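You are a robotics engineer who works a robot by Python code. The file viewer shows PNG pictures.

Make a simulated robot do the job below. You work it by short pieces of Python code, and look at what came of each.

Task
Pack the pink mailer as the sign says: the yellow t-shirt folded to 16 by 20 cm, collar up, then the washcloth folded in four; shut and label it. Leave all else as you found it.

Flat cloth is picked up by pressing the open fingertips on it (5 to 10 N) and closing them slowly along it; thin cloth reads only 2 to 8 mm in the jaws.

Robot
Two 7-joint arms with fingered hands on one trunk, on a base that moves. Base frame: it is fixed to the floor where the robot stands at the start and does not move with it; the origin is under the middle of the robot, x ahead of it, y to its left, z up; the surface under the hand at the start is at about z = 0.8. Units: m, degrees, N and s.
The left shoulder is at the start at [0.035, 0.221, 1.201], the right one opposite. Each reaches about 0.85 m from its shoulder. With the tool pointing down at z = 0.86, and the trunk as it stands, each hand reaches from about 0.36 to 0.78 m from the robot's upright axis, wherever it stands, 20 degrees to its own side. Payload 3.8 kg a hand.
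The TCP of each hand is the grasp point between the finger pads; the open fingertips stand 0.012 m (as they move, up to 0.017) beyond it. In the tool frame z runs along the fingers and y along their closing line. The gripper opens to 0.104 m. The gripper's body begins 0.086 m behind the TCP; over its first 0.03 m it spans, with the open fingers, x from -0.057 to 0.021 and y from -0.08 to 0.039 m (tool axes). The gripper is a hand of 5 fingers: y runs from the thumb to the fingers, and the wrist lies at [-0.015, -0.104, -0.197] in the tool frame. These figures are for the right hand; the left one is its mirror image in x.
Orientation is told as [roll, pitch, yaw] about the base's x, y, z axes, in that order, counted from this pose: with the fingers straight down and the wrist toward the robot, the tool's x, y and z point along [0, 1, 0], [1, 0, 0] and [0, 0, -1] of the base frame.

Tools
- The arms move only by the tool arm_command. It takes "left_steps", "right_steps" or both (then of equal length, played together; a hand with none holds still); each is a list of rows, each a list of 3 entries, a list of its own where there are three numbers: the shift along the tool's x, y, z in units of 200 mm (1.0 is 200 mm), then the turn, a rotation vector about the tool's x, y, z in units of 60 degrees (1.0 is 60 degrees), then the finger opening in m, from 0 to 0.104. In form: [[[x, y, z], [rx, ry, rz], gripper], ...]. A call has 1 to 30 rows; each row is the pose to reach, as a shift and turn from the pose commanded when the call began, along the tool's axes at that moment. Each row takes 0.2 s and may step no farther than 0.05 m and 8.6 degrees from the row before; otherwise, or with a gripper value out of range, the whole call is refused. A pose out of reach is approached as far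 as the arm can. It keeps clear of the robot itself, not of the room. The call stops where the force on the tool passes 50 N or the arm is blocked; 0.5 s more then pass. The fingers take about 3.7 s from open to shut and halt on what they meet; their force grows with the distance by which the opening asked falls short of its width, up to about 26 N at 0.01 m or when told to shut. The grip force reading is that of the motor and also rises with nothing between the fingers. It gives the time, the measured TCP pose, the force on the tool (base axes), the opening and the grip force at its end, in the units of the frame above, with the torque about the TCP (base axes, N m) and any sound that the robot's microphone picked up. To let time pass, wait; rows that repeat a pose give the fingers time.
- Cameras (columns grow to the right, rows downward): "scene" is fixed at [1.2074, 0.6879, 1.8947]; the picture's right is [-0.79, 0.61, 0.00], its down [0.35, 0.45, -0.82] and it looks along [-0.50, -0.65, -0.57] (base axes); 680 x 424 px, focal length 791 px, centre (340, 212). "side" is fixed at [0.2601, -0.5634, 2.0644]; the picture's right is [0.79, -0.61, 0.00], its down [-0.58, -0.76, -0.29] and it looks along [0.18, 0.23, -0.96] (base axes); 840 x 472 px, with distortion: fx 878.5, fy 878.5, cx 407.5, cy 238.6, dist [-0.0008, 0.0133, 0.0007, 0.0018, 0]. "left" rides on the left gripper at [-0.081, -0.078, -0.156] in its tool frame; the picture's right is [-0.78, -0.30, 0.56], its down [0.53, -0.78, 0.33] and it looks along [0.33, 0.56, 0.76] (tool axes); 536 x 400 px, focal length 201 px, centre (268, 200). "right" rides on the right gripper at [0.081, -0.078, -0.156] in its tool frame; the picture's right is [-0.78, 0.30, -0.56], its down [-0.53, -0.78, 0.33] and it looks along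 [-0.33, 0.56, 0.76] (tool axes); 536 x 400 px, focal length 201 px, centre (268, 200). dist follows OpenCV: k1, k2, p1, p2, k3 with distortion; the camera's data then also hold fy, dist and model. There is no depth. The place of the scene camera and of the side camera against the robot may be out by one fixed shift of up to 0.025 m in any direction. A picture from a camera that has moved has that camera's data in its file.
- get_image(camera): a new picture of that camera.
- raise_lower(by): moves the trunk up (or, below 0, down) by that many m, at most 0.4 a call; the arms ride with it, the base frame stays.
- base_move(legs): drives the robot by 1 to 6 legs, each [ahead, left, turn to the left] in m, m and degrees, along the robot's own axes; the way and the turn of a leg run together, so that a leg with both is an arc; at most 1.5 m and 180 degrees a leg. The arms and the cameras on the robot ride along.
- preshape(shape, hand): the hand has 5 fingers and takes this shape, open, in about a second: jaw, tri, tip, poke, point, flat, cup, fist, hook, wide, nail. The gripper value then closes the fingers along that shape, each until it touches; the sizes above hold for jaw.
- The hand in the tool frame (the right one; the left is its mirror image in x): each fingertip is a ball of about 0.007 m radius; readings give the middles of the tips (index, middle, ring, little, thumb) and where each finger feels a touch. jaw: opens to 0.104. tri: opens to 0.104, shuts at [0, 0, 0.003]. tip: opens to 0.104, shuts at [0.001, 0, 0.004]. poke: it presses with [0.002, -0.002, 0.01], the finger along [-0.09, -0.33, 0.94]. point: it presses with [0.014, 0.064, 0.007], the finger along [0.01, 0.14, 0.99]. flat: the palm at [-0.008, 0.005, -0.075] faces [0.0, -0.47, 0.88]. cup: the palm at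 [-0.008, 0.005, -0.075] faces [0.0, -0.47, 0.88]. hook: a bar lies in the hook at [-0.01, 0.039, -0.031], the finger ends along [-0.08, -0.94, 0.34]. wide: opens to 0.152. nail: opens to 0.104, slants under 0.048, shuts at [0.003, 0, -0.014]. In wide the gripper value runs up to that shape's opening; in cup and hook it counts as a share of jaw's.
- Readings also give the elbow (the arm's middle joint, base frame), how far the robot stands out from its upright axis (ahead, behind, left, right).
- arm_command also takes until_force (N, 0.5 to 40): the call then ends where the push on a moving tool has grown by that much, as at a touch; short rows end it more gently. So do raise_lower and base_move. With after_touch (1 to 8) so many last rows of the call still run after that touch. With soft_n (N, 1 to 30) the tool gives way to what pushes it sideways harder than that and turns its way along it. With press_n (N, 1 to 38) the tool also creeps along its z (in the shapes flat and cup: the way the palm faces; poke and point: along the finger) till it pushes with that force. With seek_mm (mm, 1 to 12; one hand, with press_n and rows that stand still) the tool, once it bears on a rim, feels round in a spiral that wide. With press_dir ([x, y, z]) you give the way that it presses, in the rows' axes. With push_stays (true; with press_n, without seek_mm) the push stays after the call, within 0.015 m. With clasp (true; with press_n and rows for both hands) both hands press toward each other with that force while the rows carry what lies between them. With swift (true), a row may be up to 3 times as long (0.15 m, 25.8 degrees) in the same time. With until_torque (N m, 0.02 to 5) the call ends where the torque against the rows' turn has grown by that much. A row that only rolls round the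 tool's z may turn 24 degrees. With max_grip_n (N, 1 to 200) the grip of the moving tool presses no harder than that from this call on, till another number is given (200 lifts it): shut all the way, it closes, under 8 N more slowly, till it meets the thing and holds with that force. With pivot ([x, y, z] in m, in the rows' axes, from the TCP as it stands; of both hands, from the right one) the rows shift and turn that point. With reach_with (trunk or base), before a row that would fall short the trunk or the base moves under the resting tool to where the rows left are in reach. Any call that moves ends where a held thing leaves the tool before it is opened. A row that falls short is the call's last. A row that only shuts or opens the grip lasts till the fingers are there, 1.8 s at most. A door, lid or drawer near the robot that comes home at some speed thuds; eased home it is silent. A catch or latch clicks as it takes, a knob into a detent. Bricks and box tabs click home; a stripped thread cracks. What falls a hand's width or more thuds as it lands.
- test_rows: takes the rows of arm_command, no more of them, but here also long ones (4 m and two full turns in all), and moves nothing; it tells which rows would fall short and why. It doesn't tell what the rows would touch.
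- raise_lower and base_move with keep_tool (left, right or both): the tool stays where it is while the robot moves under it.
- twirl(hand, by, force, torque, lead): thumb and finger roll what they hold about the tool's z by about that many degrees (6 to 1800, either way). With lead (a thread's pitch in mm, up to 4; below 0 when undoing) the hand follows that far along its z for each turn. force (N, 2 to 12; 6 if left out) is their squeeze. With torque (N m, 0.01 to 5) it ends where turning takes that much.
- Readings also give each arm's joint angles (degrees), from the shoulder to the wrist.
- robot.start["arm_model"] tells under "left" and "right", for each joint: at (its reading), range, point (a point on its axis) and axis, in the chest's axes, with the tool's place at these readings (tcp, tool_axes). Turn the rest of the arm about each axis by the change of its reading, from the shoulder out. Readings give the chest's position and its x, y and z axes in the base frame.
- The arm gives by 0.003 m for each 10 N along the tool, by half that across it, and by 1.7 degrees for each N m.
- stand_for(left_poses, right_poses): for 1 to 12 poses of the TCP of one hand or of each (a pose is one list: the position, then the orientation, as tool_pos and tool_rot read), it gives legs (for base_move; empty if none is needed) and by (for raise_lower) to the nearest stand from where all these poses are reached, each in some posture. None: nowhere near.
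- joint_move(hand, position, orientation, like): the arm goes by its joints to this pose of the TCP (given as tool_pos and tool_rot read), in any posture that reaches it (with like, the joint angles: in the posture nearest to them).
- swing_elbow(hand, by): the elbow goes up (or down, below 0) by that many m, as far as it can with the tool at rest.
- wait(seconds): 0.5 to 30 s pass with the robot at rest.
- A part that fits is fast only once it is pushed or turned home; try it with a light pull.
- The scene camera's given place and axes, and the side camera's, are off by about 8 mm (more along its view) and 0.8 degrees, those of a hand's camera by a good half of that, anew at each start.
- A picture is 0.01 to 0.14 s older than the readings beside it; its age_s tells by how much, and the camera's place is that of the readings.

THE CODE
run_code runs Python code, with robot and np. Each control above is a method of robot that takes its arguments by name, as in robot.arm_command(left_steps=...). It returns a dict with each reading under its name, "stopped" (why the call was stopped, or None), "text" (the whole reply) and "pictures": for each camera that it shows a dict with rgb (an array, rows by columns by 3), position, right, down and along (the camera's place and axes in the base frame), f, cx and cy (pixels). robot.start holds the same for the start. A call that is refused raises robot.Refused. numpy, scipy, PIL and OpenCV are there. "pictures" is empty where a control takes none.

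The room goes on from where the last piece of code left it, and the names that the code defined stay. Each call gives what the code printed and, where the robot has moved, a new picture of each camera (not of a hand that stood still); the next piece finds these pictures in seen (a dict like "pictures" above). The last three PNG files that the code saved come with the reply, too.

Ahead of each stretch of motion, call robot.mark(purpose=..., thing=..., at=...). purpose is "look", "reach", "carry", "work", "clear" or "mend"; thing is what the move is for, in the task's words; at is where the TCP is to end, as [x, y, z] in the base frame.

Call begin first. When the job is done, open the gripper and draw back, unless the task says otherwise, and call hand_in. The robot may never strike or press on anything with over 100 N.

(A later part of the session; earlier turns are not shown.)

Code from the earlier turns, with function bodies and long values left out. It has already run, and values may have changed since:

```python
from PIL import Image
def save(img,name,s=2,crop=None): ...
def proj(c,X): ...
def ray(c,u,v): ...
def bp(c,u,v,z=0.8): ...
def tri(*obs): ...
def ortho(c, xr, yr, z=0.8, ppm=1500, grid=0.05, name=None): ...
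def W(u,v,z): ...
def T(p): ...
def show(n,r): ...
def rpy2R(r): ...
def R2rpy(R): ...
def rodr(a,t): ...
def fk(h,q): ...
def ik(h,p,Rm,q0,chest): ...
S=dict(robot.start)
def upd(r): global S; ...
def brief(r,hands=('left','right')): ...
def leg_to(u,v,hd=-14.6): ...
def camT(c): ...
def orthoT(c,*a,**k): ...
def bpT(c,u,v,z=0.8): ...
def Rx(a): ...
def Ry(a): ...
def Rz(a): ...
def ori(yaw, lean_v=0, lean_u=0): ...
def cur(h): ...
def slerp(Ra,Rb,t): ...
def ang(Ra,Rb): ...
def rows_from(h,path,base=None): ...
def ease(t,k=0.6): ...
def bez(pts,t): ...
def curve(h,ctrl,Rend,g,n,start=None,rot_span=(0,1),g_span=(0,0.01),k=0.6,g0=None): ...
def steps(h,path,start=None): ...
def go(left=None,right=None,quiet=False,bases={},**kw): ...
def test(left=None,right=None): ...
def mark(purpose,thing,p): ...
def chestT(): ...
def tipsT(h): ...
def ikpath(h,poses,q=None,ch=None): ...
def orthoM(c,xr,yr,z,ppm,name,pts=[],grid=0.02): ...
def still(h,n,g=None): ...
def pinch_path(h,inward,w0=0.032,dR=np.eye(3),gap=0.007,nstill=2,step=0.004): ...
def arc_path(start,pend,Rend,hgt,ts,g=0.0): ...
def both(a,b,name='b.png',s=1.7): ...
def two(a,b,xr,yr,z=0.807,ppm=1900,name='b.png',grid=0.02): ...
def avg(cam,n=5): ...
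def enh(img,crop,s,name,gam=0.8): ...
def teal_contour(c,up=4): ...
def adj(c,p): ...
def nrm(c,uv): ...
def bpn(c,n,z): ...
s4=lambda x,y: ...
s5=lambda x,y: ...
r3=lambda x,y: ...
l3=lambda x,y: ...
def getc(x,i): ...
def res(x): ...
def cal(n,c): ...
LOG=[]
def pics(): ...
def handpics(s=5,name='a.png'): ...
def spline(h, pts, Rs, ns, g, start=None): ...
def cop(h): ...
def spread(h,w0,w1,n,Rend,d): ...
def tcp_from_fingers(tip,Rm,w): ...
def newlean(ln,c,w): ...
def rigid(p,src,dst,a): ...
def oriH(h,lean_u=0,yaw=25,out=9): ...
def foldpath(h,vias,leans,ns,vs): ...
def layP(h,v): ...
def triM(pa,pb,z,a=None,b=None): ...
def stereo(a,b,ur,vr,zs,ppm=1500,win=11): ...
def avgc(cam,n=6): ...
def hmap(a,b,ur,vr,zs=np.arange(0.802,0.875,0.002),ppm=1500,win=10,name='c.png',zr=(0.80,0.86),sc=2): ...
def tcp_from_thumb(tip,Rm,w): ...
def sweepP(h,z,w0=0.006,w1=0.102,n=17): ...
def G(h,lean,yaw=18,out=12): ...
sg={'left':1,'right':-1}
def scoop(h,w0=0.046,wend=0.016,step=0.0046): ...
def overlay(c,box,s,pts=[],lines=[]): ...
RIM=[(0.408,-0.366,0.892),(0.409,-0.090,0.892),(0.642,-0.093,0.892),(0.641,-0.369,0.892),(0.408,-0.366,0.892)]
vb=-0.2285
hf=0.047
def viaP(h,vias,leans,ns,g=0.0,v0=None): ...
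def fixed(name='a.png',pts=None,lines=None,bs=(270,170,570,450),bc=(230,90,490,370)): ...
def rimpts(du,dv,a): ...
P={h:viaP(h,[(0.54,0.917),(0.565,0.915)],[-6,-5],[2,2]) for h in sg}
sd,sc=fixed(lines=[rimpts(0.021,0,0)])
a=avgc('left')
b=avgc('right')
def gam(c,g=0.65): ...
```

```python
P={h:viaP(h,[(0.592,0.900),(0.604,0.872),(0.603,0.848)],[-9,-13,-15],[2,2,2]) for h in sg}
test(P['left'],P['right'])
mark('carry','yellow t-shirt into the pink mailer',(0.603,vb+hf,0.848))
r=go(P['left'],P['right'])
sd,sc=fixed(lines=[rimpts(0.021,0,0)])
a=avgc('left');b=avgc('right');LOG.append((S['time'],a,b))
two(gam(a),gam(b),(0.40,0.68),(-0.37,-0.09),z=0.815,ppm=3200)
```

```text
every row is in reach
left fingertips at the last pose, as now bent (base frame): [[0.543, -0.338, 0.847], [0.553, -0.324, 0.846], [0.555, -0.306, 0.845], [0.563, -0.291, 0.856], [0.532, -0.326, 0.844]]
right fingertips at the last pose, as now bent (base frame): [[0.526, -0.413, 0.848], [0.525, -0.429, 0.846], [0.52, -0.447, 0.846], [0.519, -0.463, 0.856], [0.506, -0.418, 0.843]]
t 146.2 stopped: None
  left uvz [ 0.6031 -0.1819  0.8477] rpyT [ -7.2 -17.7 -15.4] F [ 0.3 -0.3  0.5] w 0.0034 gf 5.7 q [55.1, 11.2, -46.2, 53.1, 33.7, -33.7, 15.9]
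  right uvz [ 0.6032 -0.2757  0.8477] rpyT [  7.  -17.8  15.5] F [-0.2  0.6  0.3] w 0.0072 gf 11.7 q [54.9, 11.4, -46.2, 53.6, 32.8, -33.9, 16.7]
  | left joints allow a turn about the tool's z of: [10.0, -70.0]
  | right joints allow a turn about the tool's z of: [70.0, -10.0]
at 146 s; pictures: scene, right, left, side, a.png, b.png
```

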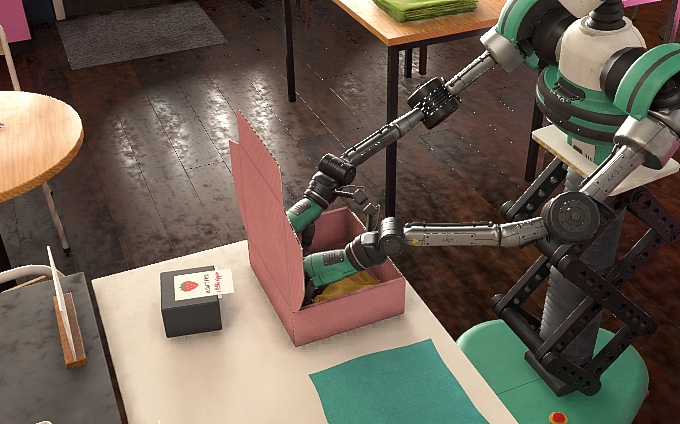

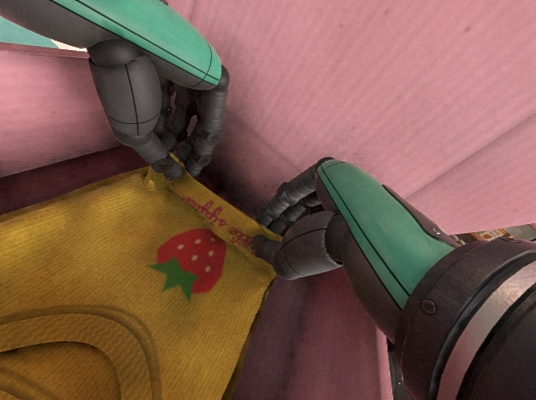

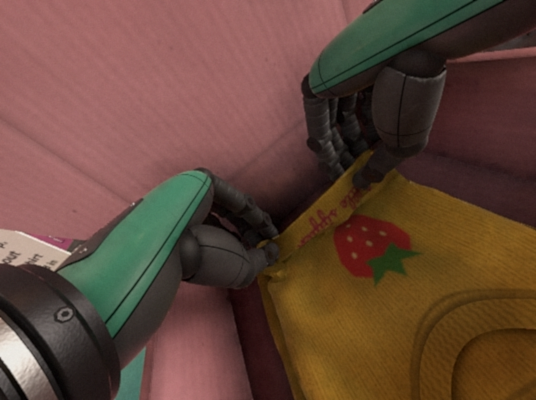

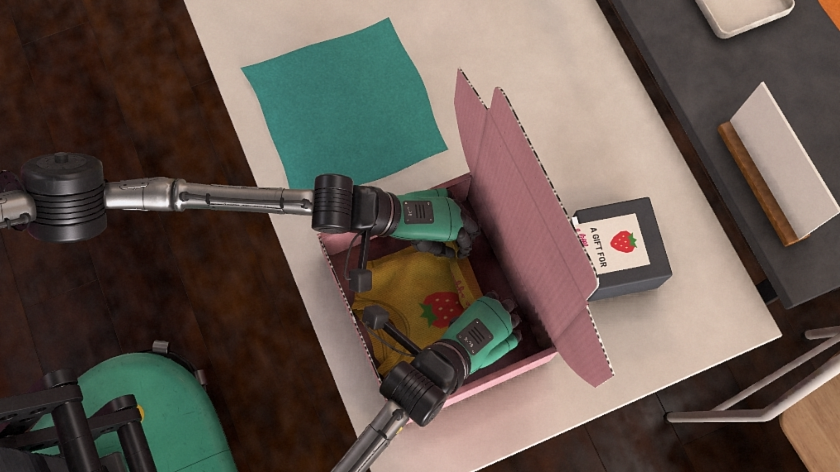

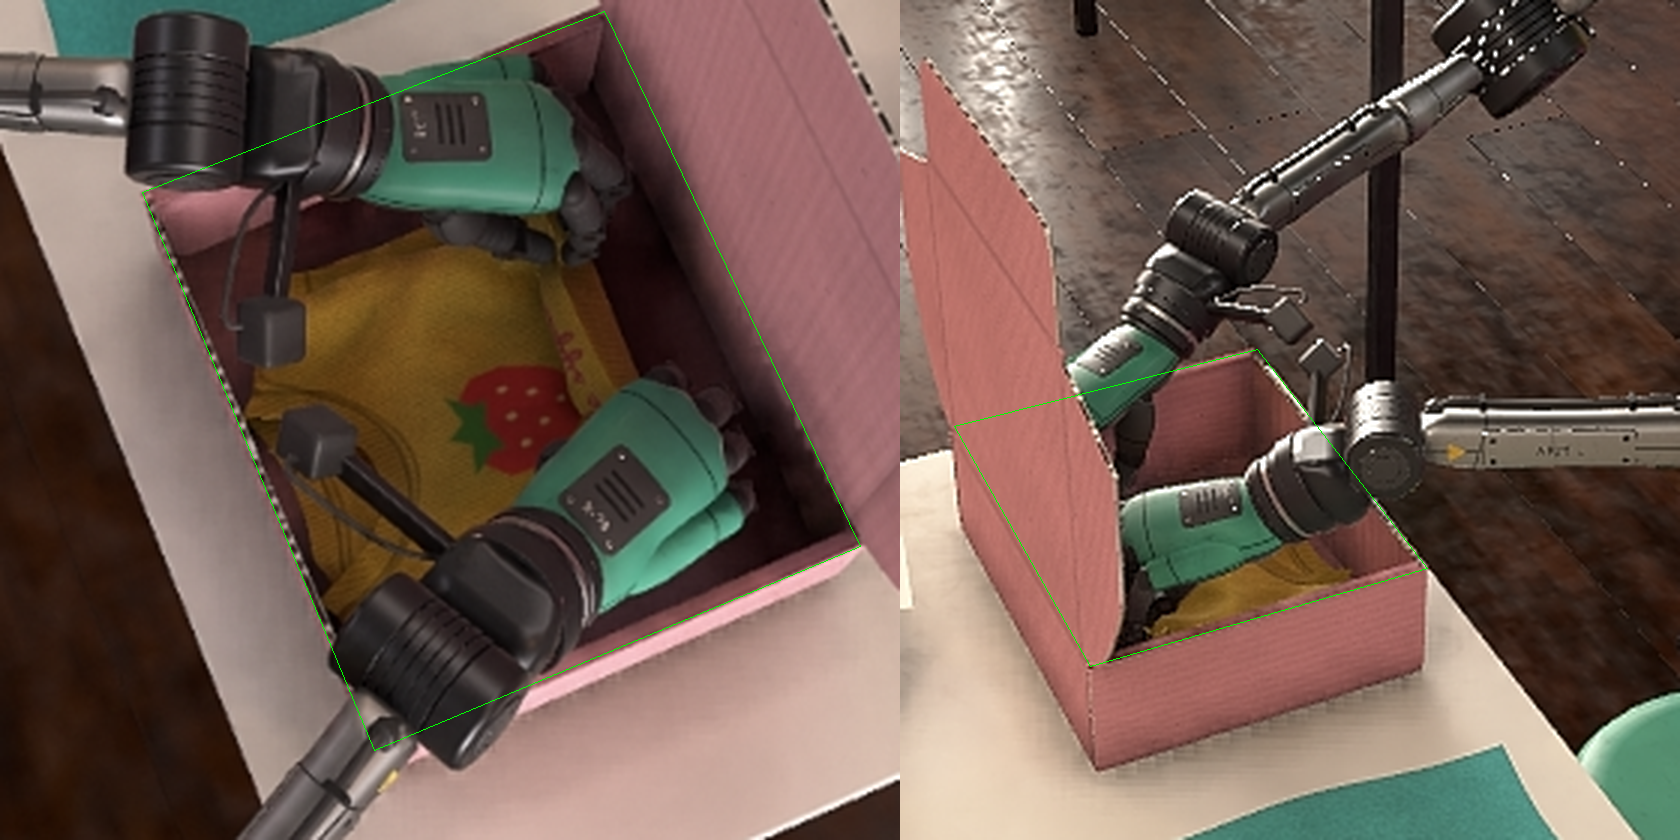

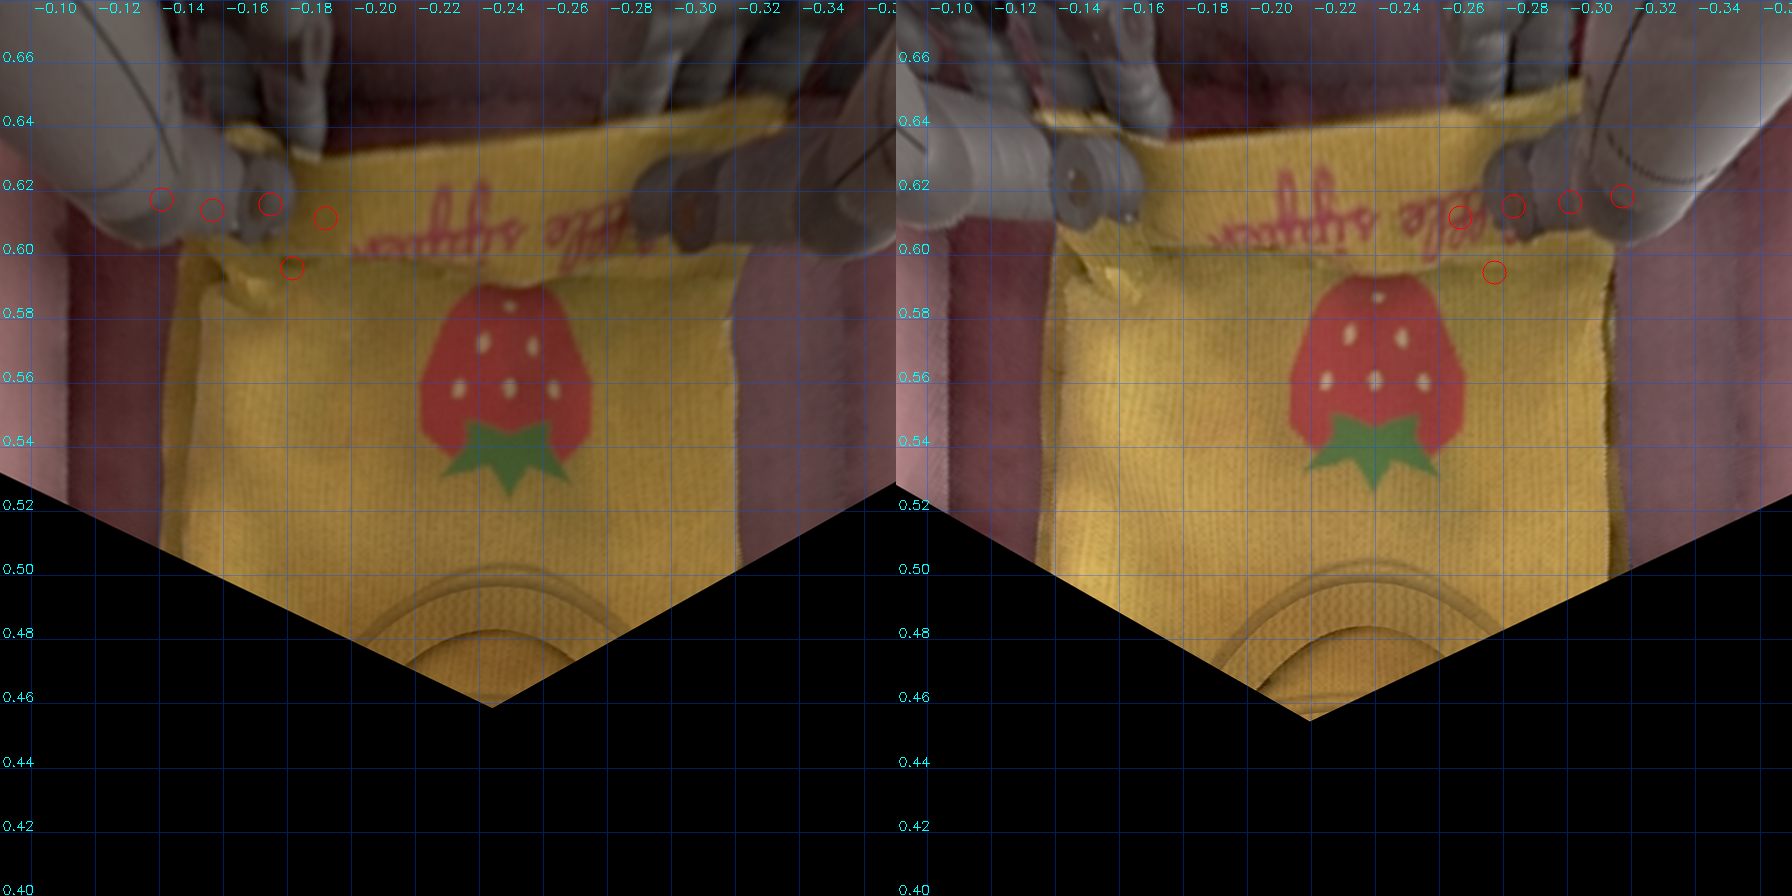

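```python
mark('clear','yellow t-shirt',(0.56,vb+hf+0.01,0.97))
P={}
for h in sg:
    p,Rm=cur(h);p=p+[-0.002,0,0]
    P[h]=[(p,Rm,0.026)]+spline(h,[p+[0.002,0,0.025],p+[-0.004,0,0.065],(0.565,p[1]+sg[h]*0.01,0.965)],[G(h,-14),G(h,-8),G(h,0)],[2,2,3],0.026,start=(p,Rm))
r=go(P['left'],P['right'])
sd,sc=fixed(lines=[rimpts(0.021,0,0)])
a=avgc('left');b=avgc('right');LOG.append((S['time'],a,b))
two(gam(a),gam(b),(0.40,0.68),(-0.37,-0.09),z=0.815,ppm=3200)
```

```text
t 148.3 stopped: None
  left uvz [ 0.5638 -0.172   0.9646] rpyT [-11.3  -3.9 -17.7] F [ 0.3 -0.  -0.4] w 0.027 gf 0.1 q [64.7, 16.8, -43.7, 65.7, 47.7, -64.0, 15.8]
  right uvz [ 0.5647 -0.2858  0.9661] rpyT [11.2 -3.7 17.6] F [ 0.1 -0.5  0.4] w 0.0266 gf 0.1 q [64.9, 16.8, -43.8, 65.7, 47.5, -64.3, 16.3]
  | left joints allow a turn about the tool's z of: [50.0, -80.0]
  | right joints allow a turn about the tool's z of: [80.0, -50.0]
at 148 s; pictures: scene, right, left, side, a.png, b.png
```

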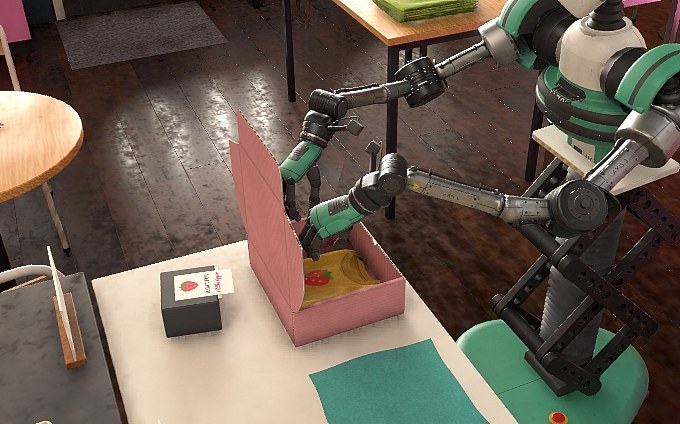

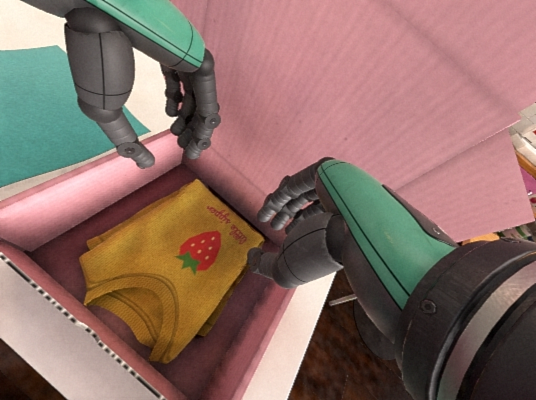

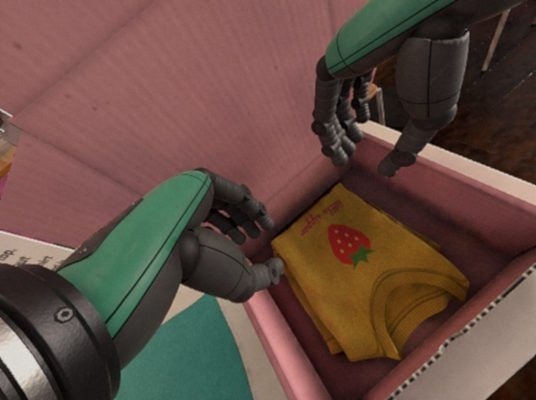

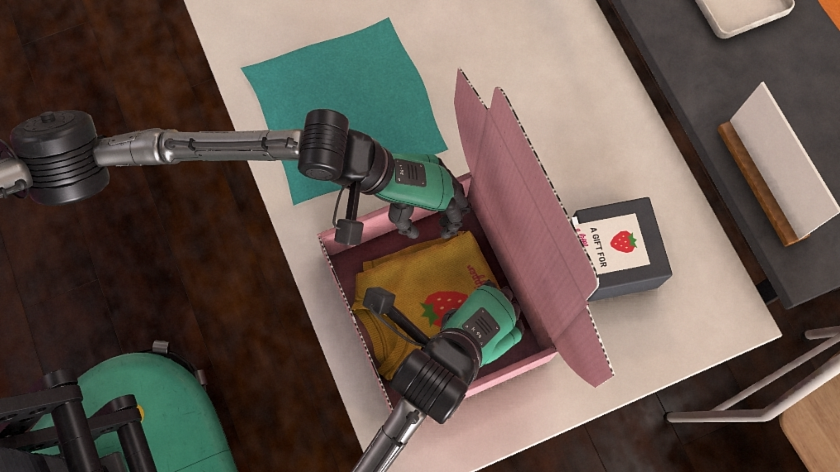

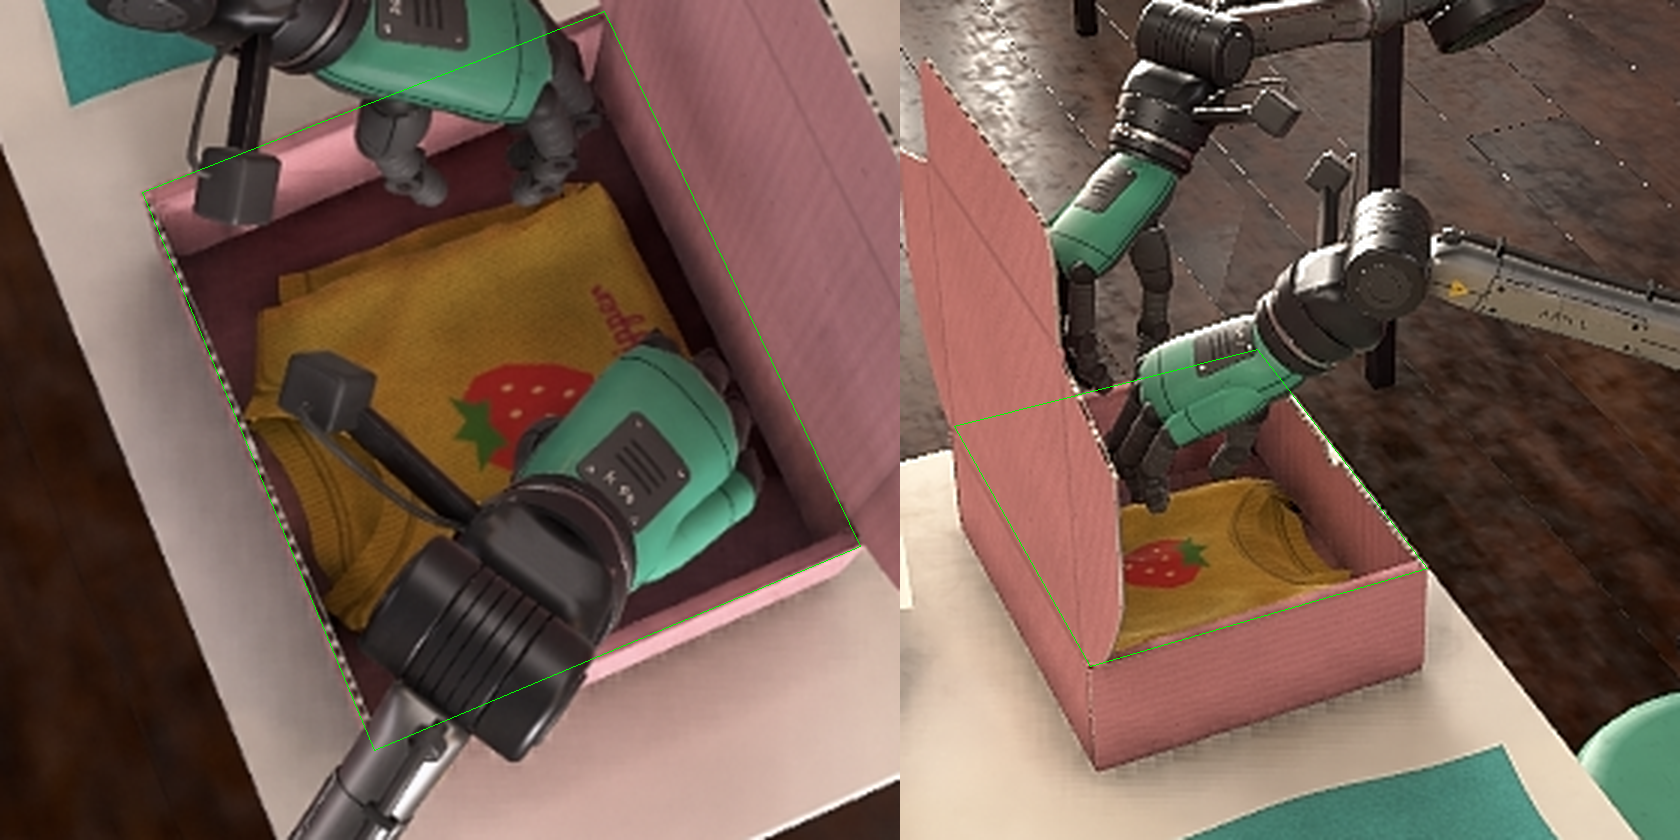

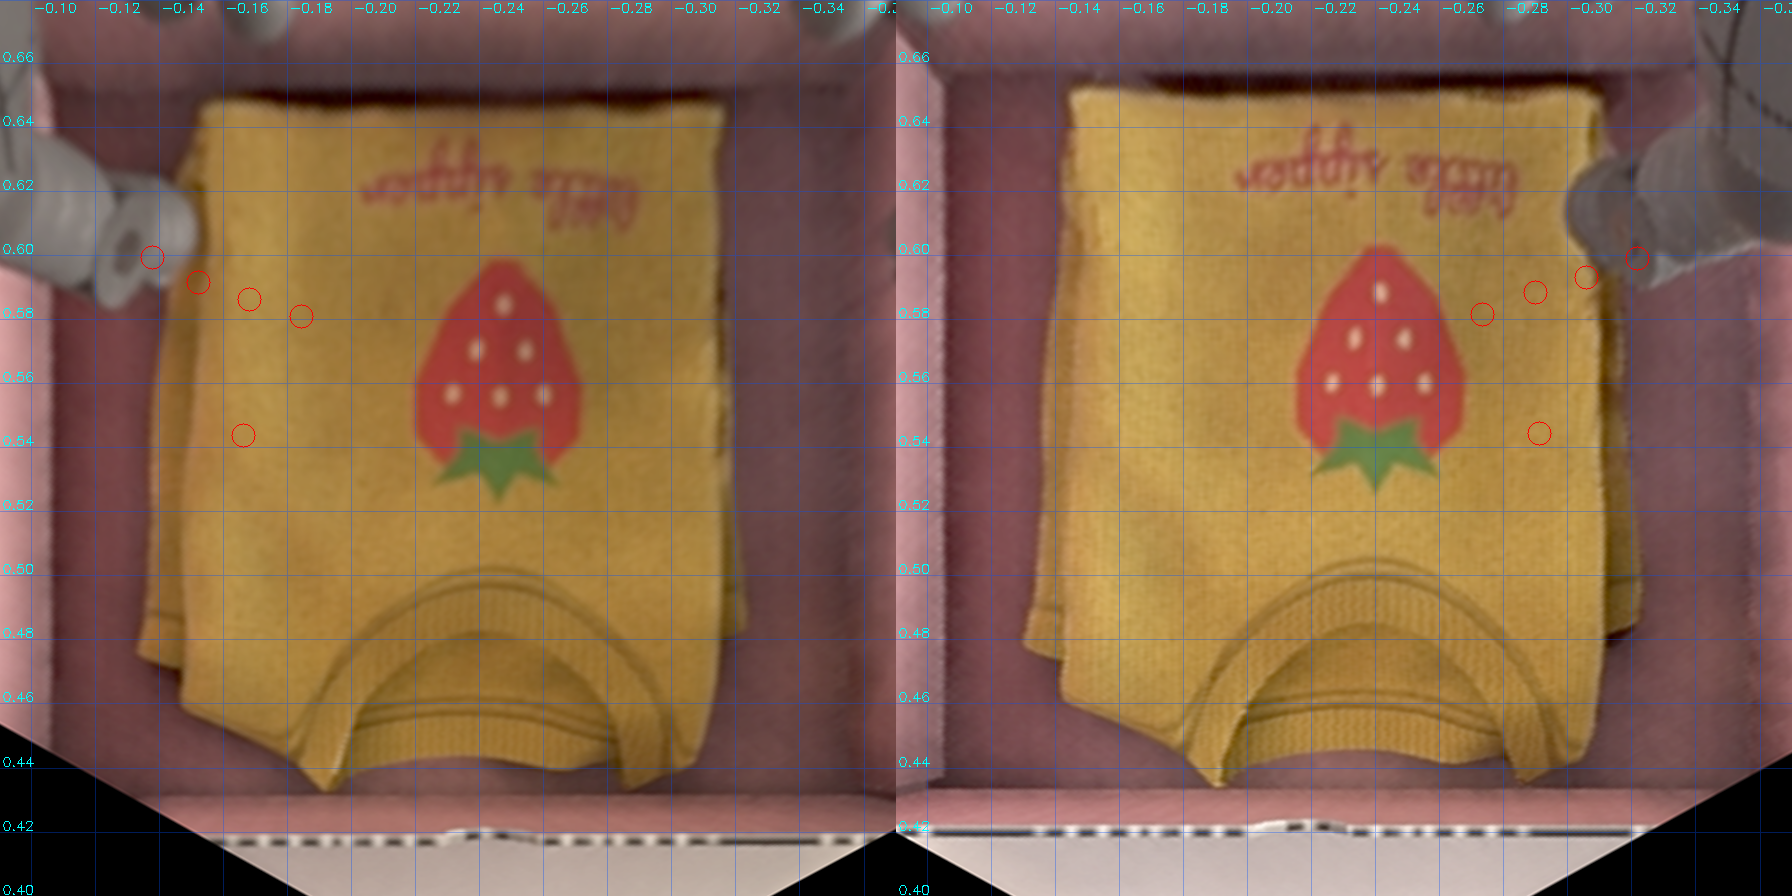

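```python
x,y,hd=S['robot x, y, heading'];B0=T([x,y,0]);print(B0,hd)
B1=np.array([0.06,-0.05,0]);dB=B1-B0
cp,cR=chestT();ch1=(cp+dB,cR)
RTk=ori(90,2.5,4)
q=ikpath('right',[(np.array([0.487,-0.183,0.95]),RTk),(np.array([0.487,-0.183,0.823]),RTk),(np.array([0.487,-0.21,0.823]),RTk)],ch=ch1)
def H(h,lean,yaw=15,out=6): return oriH(h,lean,yaw=yaw,out=out)
ikpath('right',[(np.array([0.445,0.025,0.90]),H('right',0)),(np.array([0.445,0.025,0.815]),H('right',0)),(np.array([0.54,0.025,0.92]),H('right',5)),(np.array([0.63,0.025,0.825]),H('right',10))],q,ch=ch1)
ikpath('left',[(np.array([0.445,0.215,0.93]),H('left',0)),(np.array([0.445,0.215,0.815]),H('left',0)),(np.array([0.54,0.215,0.92]),H('left',5)),(np.array([0.63,0.215,0.825]),H('left',10))],ch=ch1)
ikpath('right',[(np.array([0.60,0.12,0.815]),ori(90,0,3)),(np.array([0.56,0.0,1.03]),ori(90,0,0)),(np.array([0.54,-0.17,0.98]),ori(90,0,0)),(np.array([0.54,-0.28,0.86]),ori(90,0,0))],q,ch=ch1)
ikpath('left',[(np.array([0.60,0.12,0.815]),ori(-90,0,3)),(np.array([0.56,0.0,1.03]),ori(-90,0,0)),(np.array([0.54,-0.17,0.98]),ori(-90,0,0)),(np.array([0.54,-0.28,0.86]),ori(-90,0,0))],ch=ch1)
```

```text
[-0.106  -0.2329  0.    ] -14.2
right [ 0.487 -0.183  0.95 ] err 0.000 0.0 q [ 48.  45. -39. 104.  90. -88. -44.] elbow [ 0.26 -0.46  1.06] wrist [ 0.51 -0.25  1.1 ]
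right [ 0.487 -0.183  0.823] err 0.000 0.0 q [ 39.  43. -45.  95.  83. -76. -56.] elbow [ 0.23 -0.45  1.02] wrist [ 0.51 -0.25  0.98]
right [ 0.487 -0.21   0.823] err 0.000 0.0 q [ 37.  46. -43.  95.  85. -77. -59.] elbow [ 0.23 -0.46  1.03] wrist [ 0.51 -0.27  0.98]
right [0.445 0.025 0.9  ] err 0.000 0.0 q [ 39.  18. -62. 120.  12. -90.  57.] elbow [ 0.26 -0.33  0.97] wrist [ 0.38 -0.02  1.05]
right [0.445 0.025 0.815] err 0.000 0.0 q [ 34.  20. -67. 112.   5. -77.  60.] elbow [ 0.24 -0.34  0.96] wrist [ 0.38 -0.02  0.96]
right [0.54  0.025 0.92 ] err 0.000 0.0 q [ 49.  12. -55. 100.  25. -86.  47.] elbow [ 0.31 -0.31  1.01] wrist [ 0.49 -0.02  1.07]
right [0.63  0.025 0.825] err 0.000 0.0 q [ 55.   4. -56.  64.  33. -66.  35.] elbow [ 0.33 -0.26  1.03] wrist [ 0.59 -0.02  0.98]
left [0.445 0.215 0.93 ] err 0.000 0.0 q [ 47.  96. -60. 136.  60. -39.  41.] elbow [0.1  0.47 1.21] wrist [0.38 0.26 1.08]
left [0.445 0.215 0.815] err 0.000 0.0 q [ 36.  85. -67. 125.  35. -31.  52.] elbow [0.12 0.46 1.16] wrist [0.38 0.26 0.96]
left [0.54  0.215 0.92 ] err 0.000 0.0 q [ 54.  73. -58. 113.  70. -53.  26.] elbow [0.18 0.45 1.14] wrist [0.49 0.26 1.07]
left [0.63  0.215 0.825] err 0.000 0.0 q [ 57.  50. -62.  78.  72. -53.   9.] elbow [0.26 0.38 1.08] wrist [0.59 0.26 0.98]
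right [0.6   0.12  0.815] err 0.006 1.7 q [ 75. -20. -89.  12. 116. -57. -71.] elbow [ 0.34 -0.14  1.11] wrist [0.61 0.04 0.97]
right [0.56 0.   1.03] err 0.000 0.0 q [ 92.  24. -81.  80. 107. -66. -37.] elbow [ 0.37 -0.36  1.19] wrist [ 0.58 -0.07  1.18]
right [ 0.54 -0.17  0.98] err 0.000 0.0 q [ 84.  51. -80.  94. 112. -68. -52.] elbow [ 0.29 -0.48  1.17] wrist [ 0.56 -0.24  1.13]
right [ 0.54 -0.28  0.86] err 0.000 0.0 q [ 72.  58. -82.  84. 116. -64. -76.] elbow [ 0.26 -0.5   1.13] wrist [ 0.56 -0.35  1.01]
left [0.6   0.12  0.815] err 0.000 0.0 q [ 54.  28. -44.  58.  85. -81. -77.] elbow [0.3  0.29 1.04] wrist [0.62 0.19 0.97]
left [0.56 0.   1.03] err 0.000 0.0 q [ 66.  26. -43.  87.  85. -91. -41.] elbow [0.34 0.28 1.09] wrist [0.57 0.07 1.18]
left [ 0.54 -0.17  0.98] err 0.000 0.0 q [ 67.   5. -55.  76.  74. -79. -33.] elbow [0.36 0.18 1.08] wrist [ 0.55 -0.1   1.13]
left [ 0.54 -0.28  0.86] err 0.000 0.0 q [ 71. -14. -76.  42.  85. -56. -44.] elbow [0.34 0.07 1.1 ] wrist [ 0.55 -0.21  1.01]
at 148 s; pictures: none, as the robot has not moved
```

```python
B1=np.array([0.06,-0.04,0]);dB=B1-B0
tr=np.array([0.487,-0.186,0.94]);tl=np.array([0.445,0.215,0.94])
mark('reach','yellow t-shirt lower left edge',(0.487,-0.183,0.823))
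PR=curve('right',[(0.47,-0.32,0.975),tr-dB],RTk,0.104,12,g_span=(0,1))
PL=curve('left',[(0.45,-0.10,0.975),tl-dB],H('left',0),0.036,12)
print(steps('right',PR),steps('left',PL));test(PL,PR)
r=go(PL,PR,quiet=True)
r=upd(robot.base_move(legs=[leg_to(B1[0],B1[1])]));brief(r)
x,y,hd=S['robot x, y, heading'];print(T([x,y,0]),hd)
b=avgc('right');sd,sc=fixed(lines=[rimpts(0.021,0,0)],bs=(220,10,520,430))
Image.fromarray(orthoM(gam(b),(0.40,0.68),(-0.37,-0.08),0.812,3200,None,tipsT('right'),0.02)).save('b.png')
```

```text
(np.float64(0.0299), np.float64(8.1)) (np.float64(0.0393), np.float64(0.7))
every row is in reach
left fingertips at the last pose, as now bent (base frame): [[0.29, -0.065, 0.938], [0.298, -0.051, 0.936], [0.308, -0.036, 0.939], [0.317, -0.024, 0.949], [0.257, -0.04, 0.937]]
right fingertips at the last pose, as now bent (base frame): [[0.214, -0.426, 0.936], [0.231, -0.43, 0.934], [0.248, -0.434, 0.937], [0.263, -0.437, 0.948], [0.21, -0.467, 0.938]]
t 153.6 stopped: None
  left uvz [0.4486 0.2158 0.9398] rpyT [ -5.8  -1.4 -15.1] F [ 0.4 -0.3 -0.1] w 0.0361 gf 0.0 q [8.8, 101.4, -22.1, 137.0, 59.4, -35.5, 48.4]
  right uvz [ 0.4874 -0.1839  0.9398] rpyT [ 4.3  2.3 89.5] F [-0.1  0.2  0.1] w 0.1022 gf 0.0 q [44.6, 45.1, -36.0, 103.6, 88.8, -88.7, -46.5]
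[ 0.0566 -0.0361  0.    ] -14.8
at 154 s; pictures: scene, right, left, side, a.png, b.png
```

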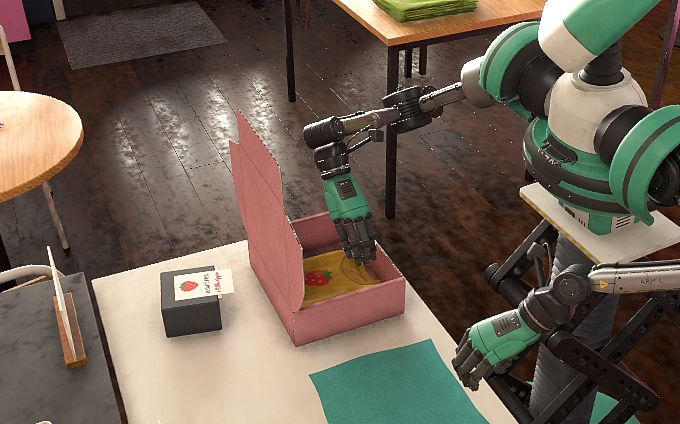

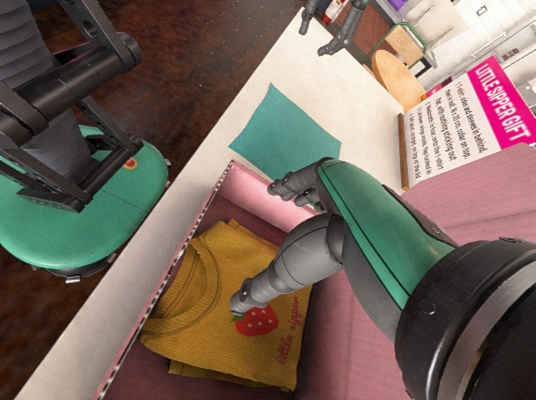

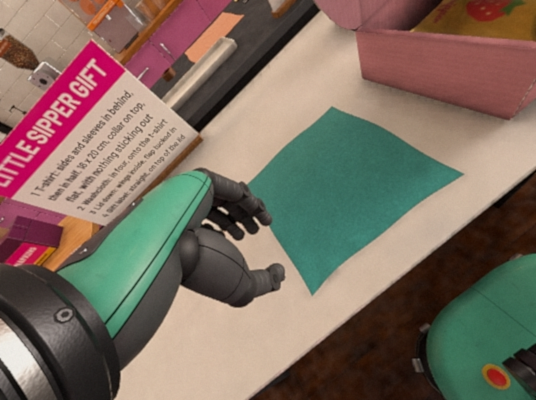

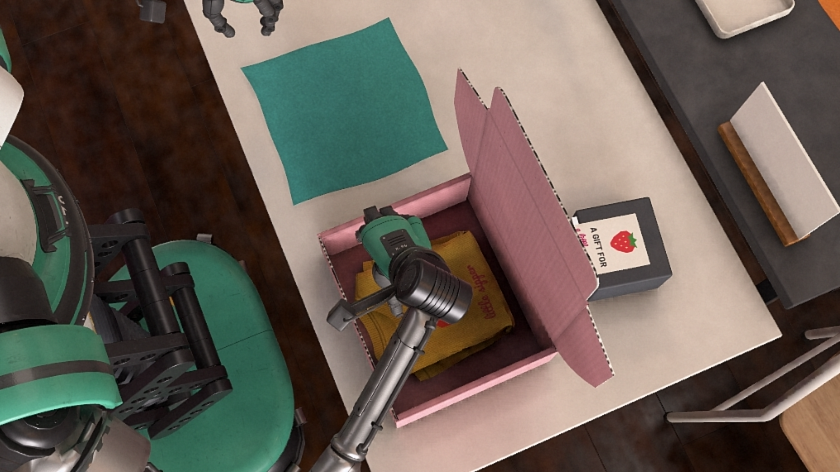

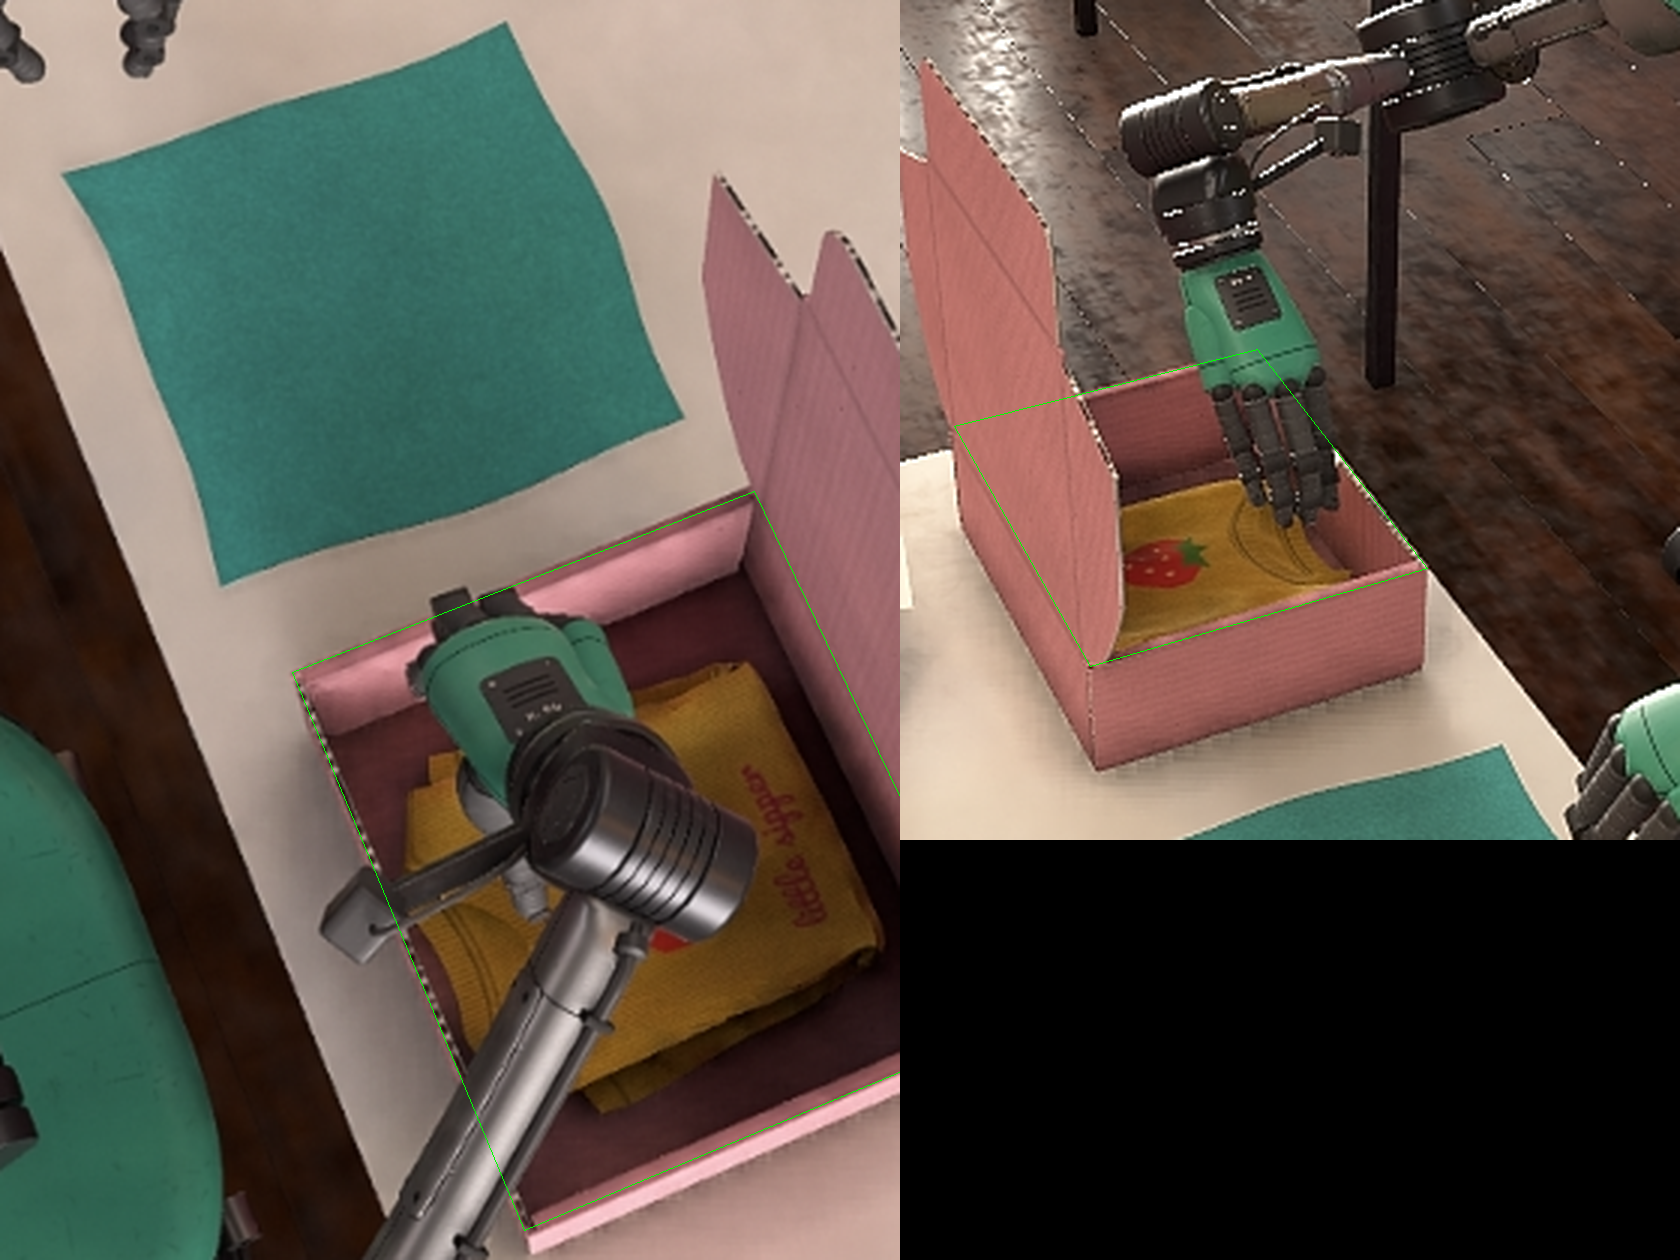

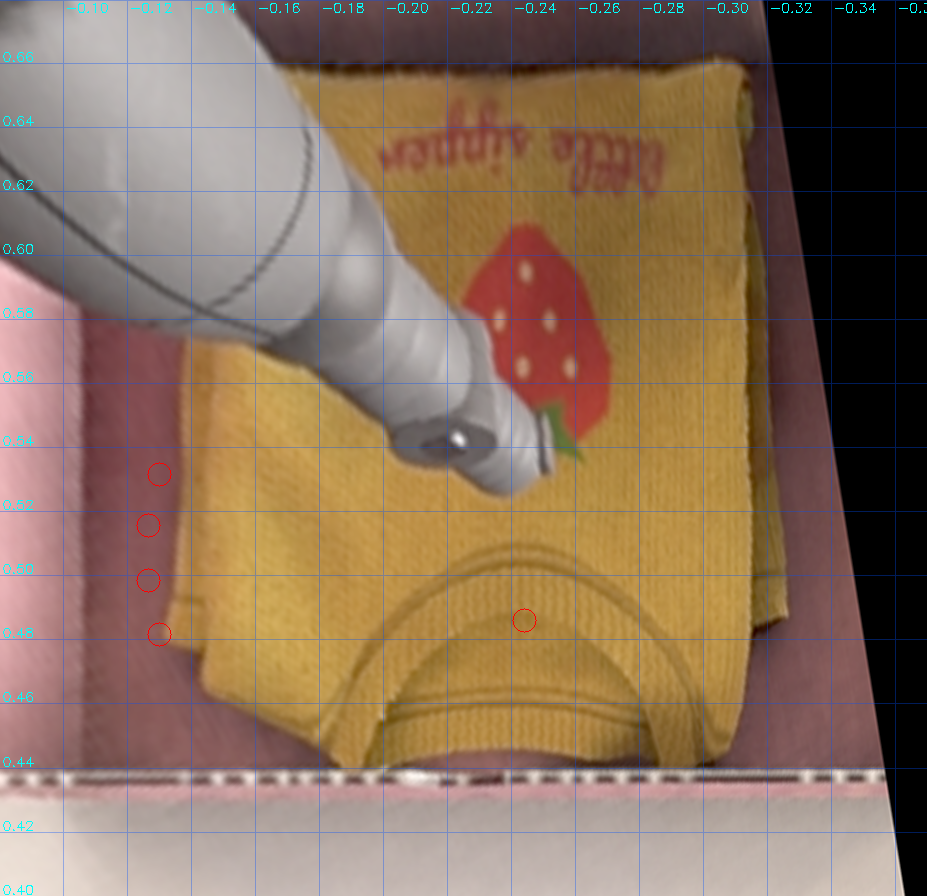

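```python
P=curve('right',[(0.495,-0.184,0.90),(0.495,-0.183,0.842)],RTk,0.104,5)
r=go(None,P,quiet=True,until_force=None) if False else go(None,P,quiet=True)
D=[(np.array([0.495,-0.183,z]),RTk,0.104) for z in(0.834,0.828,0.824,0.820,0.816)]
r=go(None,D,until_force=2.5)
print(cop('right'));print(tipsT('right').round(4))
b=avgc('right')
Image.fromarray(gam(b)['rgb']).crop((130,120,400,400)).resize((1080,1120),Image.LANCZOS).save('a.png')
```

```text
t 156.9 stopped: stopped in row 5 (right hand): the force on the tool changed by as much as was asked; the commanded pose now lies on the row's line, as far along as the tool got
  left uvz [0.4478 0.2147 0.9402] rpyT [ -5.8  -1.5 -15.1] F [-0.  -0.2  0.1] w 0.0361 gf 0.0 q [8.8, 101.4, -22.1, 137.0, 59.5, -35.5, 48.4]
  right uvz [ 0.4951 -0.1821  0.8192] rpyT [ 4.   2.4 90. ] F [ 0.1 -0.6  0.5] w 0.1026 gf 0.1 q [37.0, 40.7, -41.0, 92.7, 81.6, -78.7, -58.9]
  | right joints allow a turn about the tool's z of: [170.0, -130.0]
  | stopped in row 5 (right hand): the force on the tool changed by as much as was asked; the commanded pose now lies on the row's line, as far along as the tool got
[-0.0345  0.053 ]
[[ 0.4888 -0.1281  0.8135]
 [ 0.5051 -0.1226  0.8123]
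 [ 0.523  -0.1242  0.815 ]
 [ 0.5389 -0.1277  0.832 ]
 [ 0.4948 -0.2421  0.8208]]
at 157 s; pictures: scene, right, side, a.png
```

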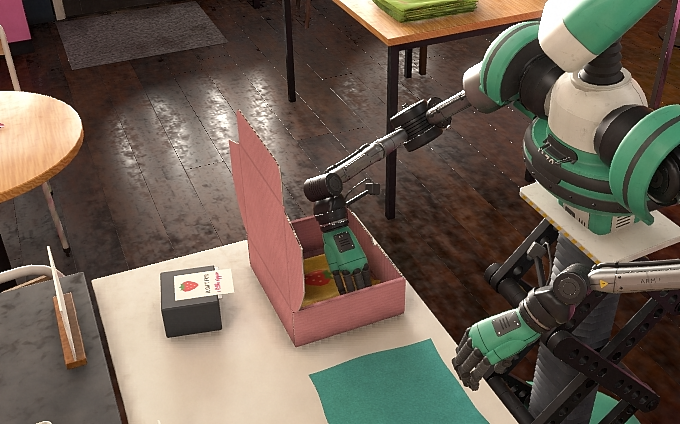

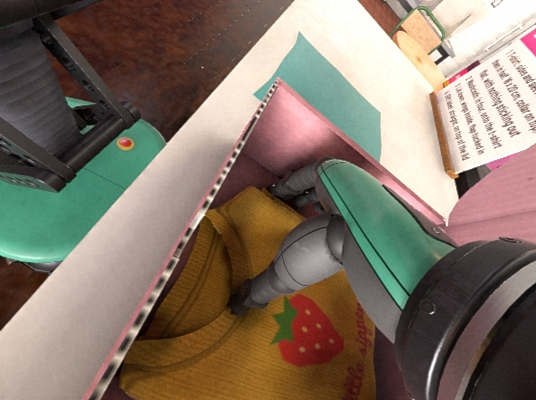

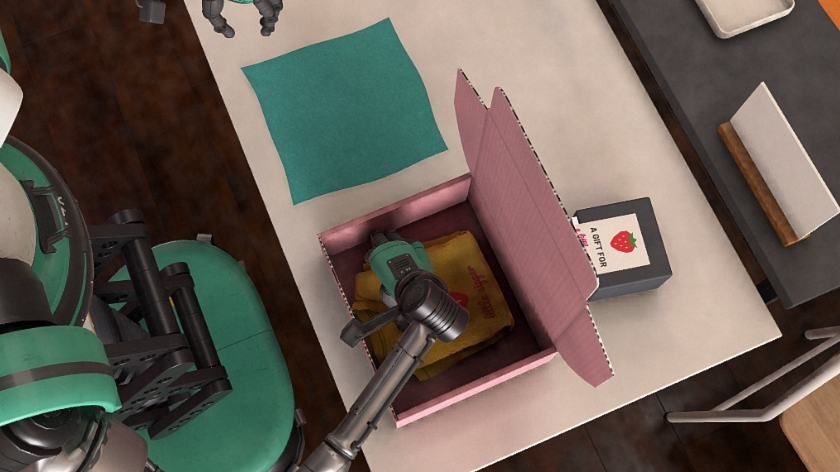

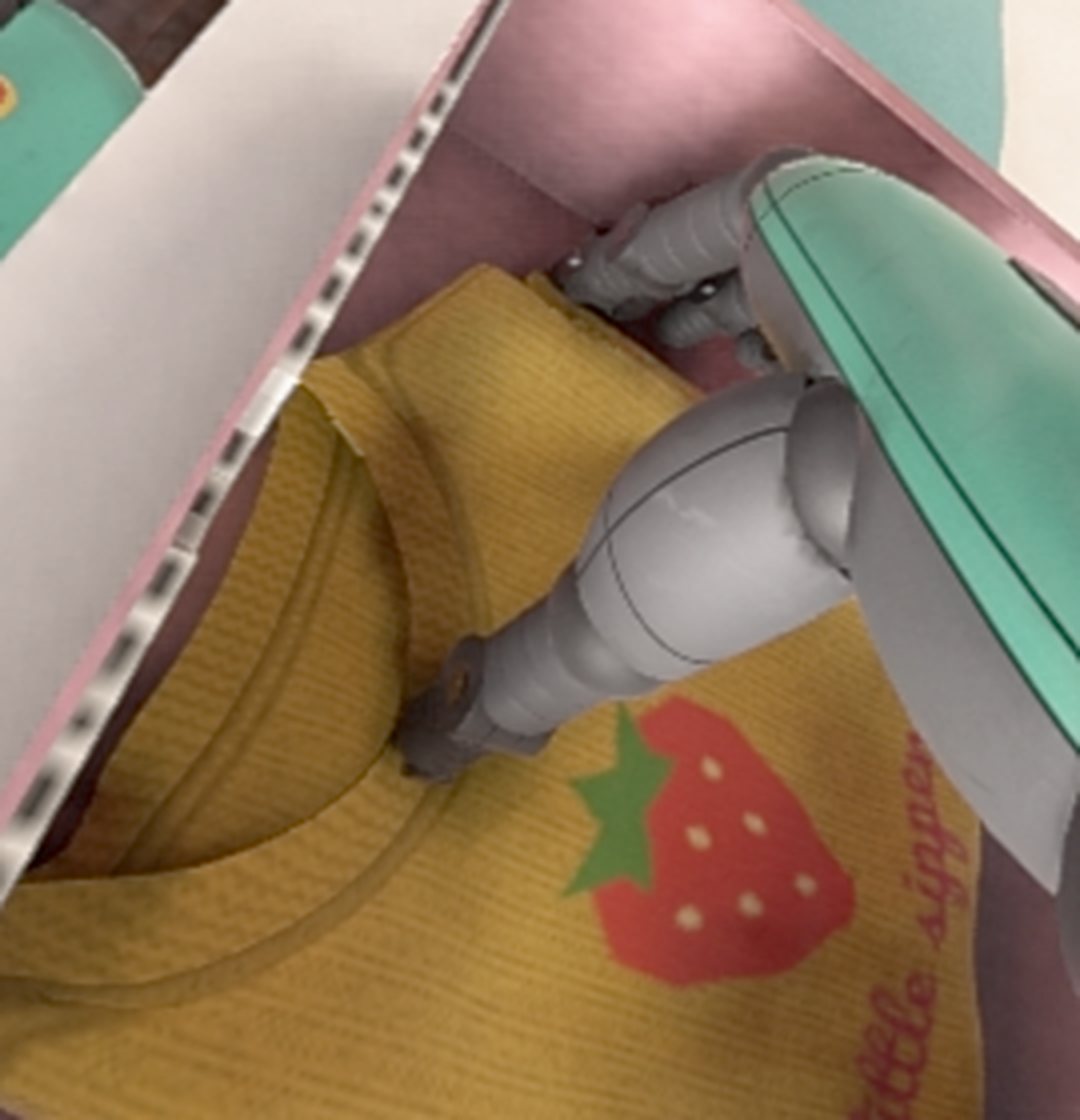

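```python
p0,_=cur('right');Rk=ori(90,0,4.5)
P=[(p0,Rk,0.104)]*2
for i in range(1,9):
    w=0.104-0.038*i/8;P.append((p0+[0,-(0.104-w)/2,0],Rk,w))
mark('work','yellow t-shirt lower left edge (tuck in)',P[-1][0])
r=go(None,P,press_n=3,max_grip_n=12)
print(cop('right'));print(tipsT('right').round(4))
b=avgc('right')
Image.fromarray(gam(b)['rgb']).crop((130,120,400,400)).resize((1080,1120),Image.LANCZOS).save('a.png')
sd,sc=fixed('b.png',lines=[rimpts(0.021,0,0)])
```

```text
t 159.5 stopped: None
  left uvz [0.4476 0.2148 0.9405] rpyT [ -5.7  -1.5 -15.1] F [-0.1 -0.2  0.2] w 0.0361 gf 0.1 q [8.8, 101.4, -22.1, 137.0, 59.5, -35.5, 48.4]
  right uvz [ 0.4957 -0.2015  0.8213] rpyT [ 4.5  0.5 90.1] F [ 0.1 -0.6  2. ] w 0.0517 gf 5.1 q [35.9, 42.6, -38.8, 91.3, 85.2, -79.4, -62.5]
  | right joints allow a turn about the tool's z of: [170.0, -130.0]
[-0.0044 -0.0425]
[[ 0.4899 -0.1683  0.8179]
 [ 0.5066 -0.1615  0.8173]
 [ 0.5239 -0.163   0.8185]
 [ 0.5388 -0.1612  0.8294]
 [ 0.4949 -0.2258  0.8197]]
at 160 s; pictures: scene, right, side, a.png, b.png
```

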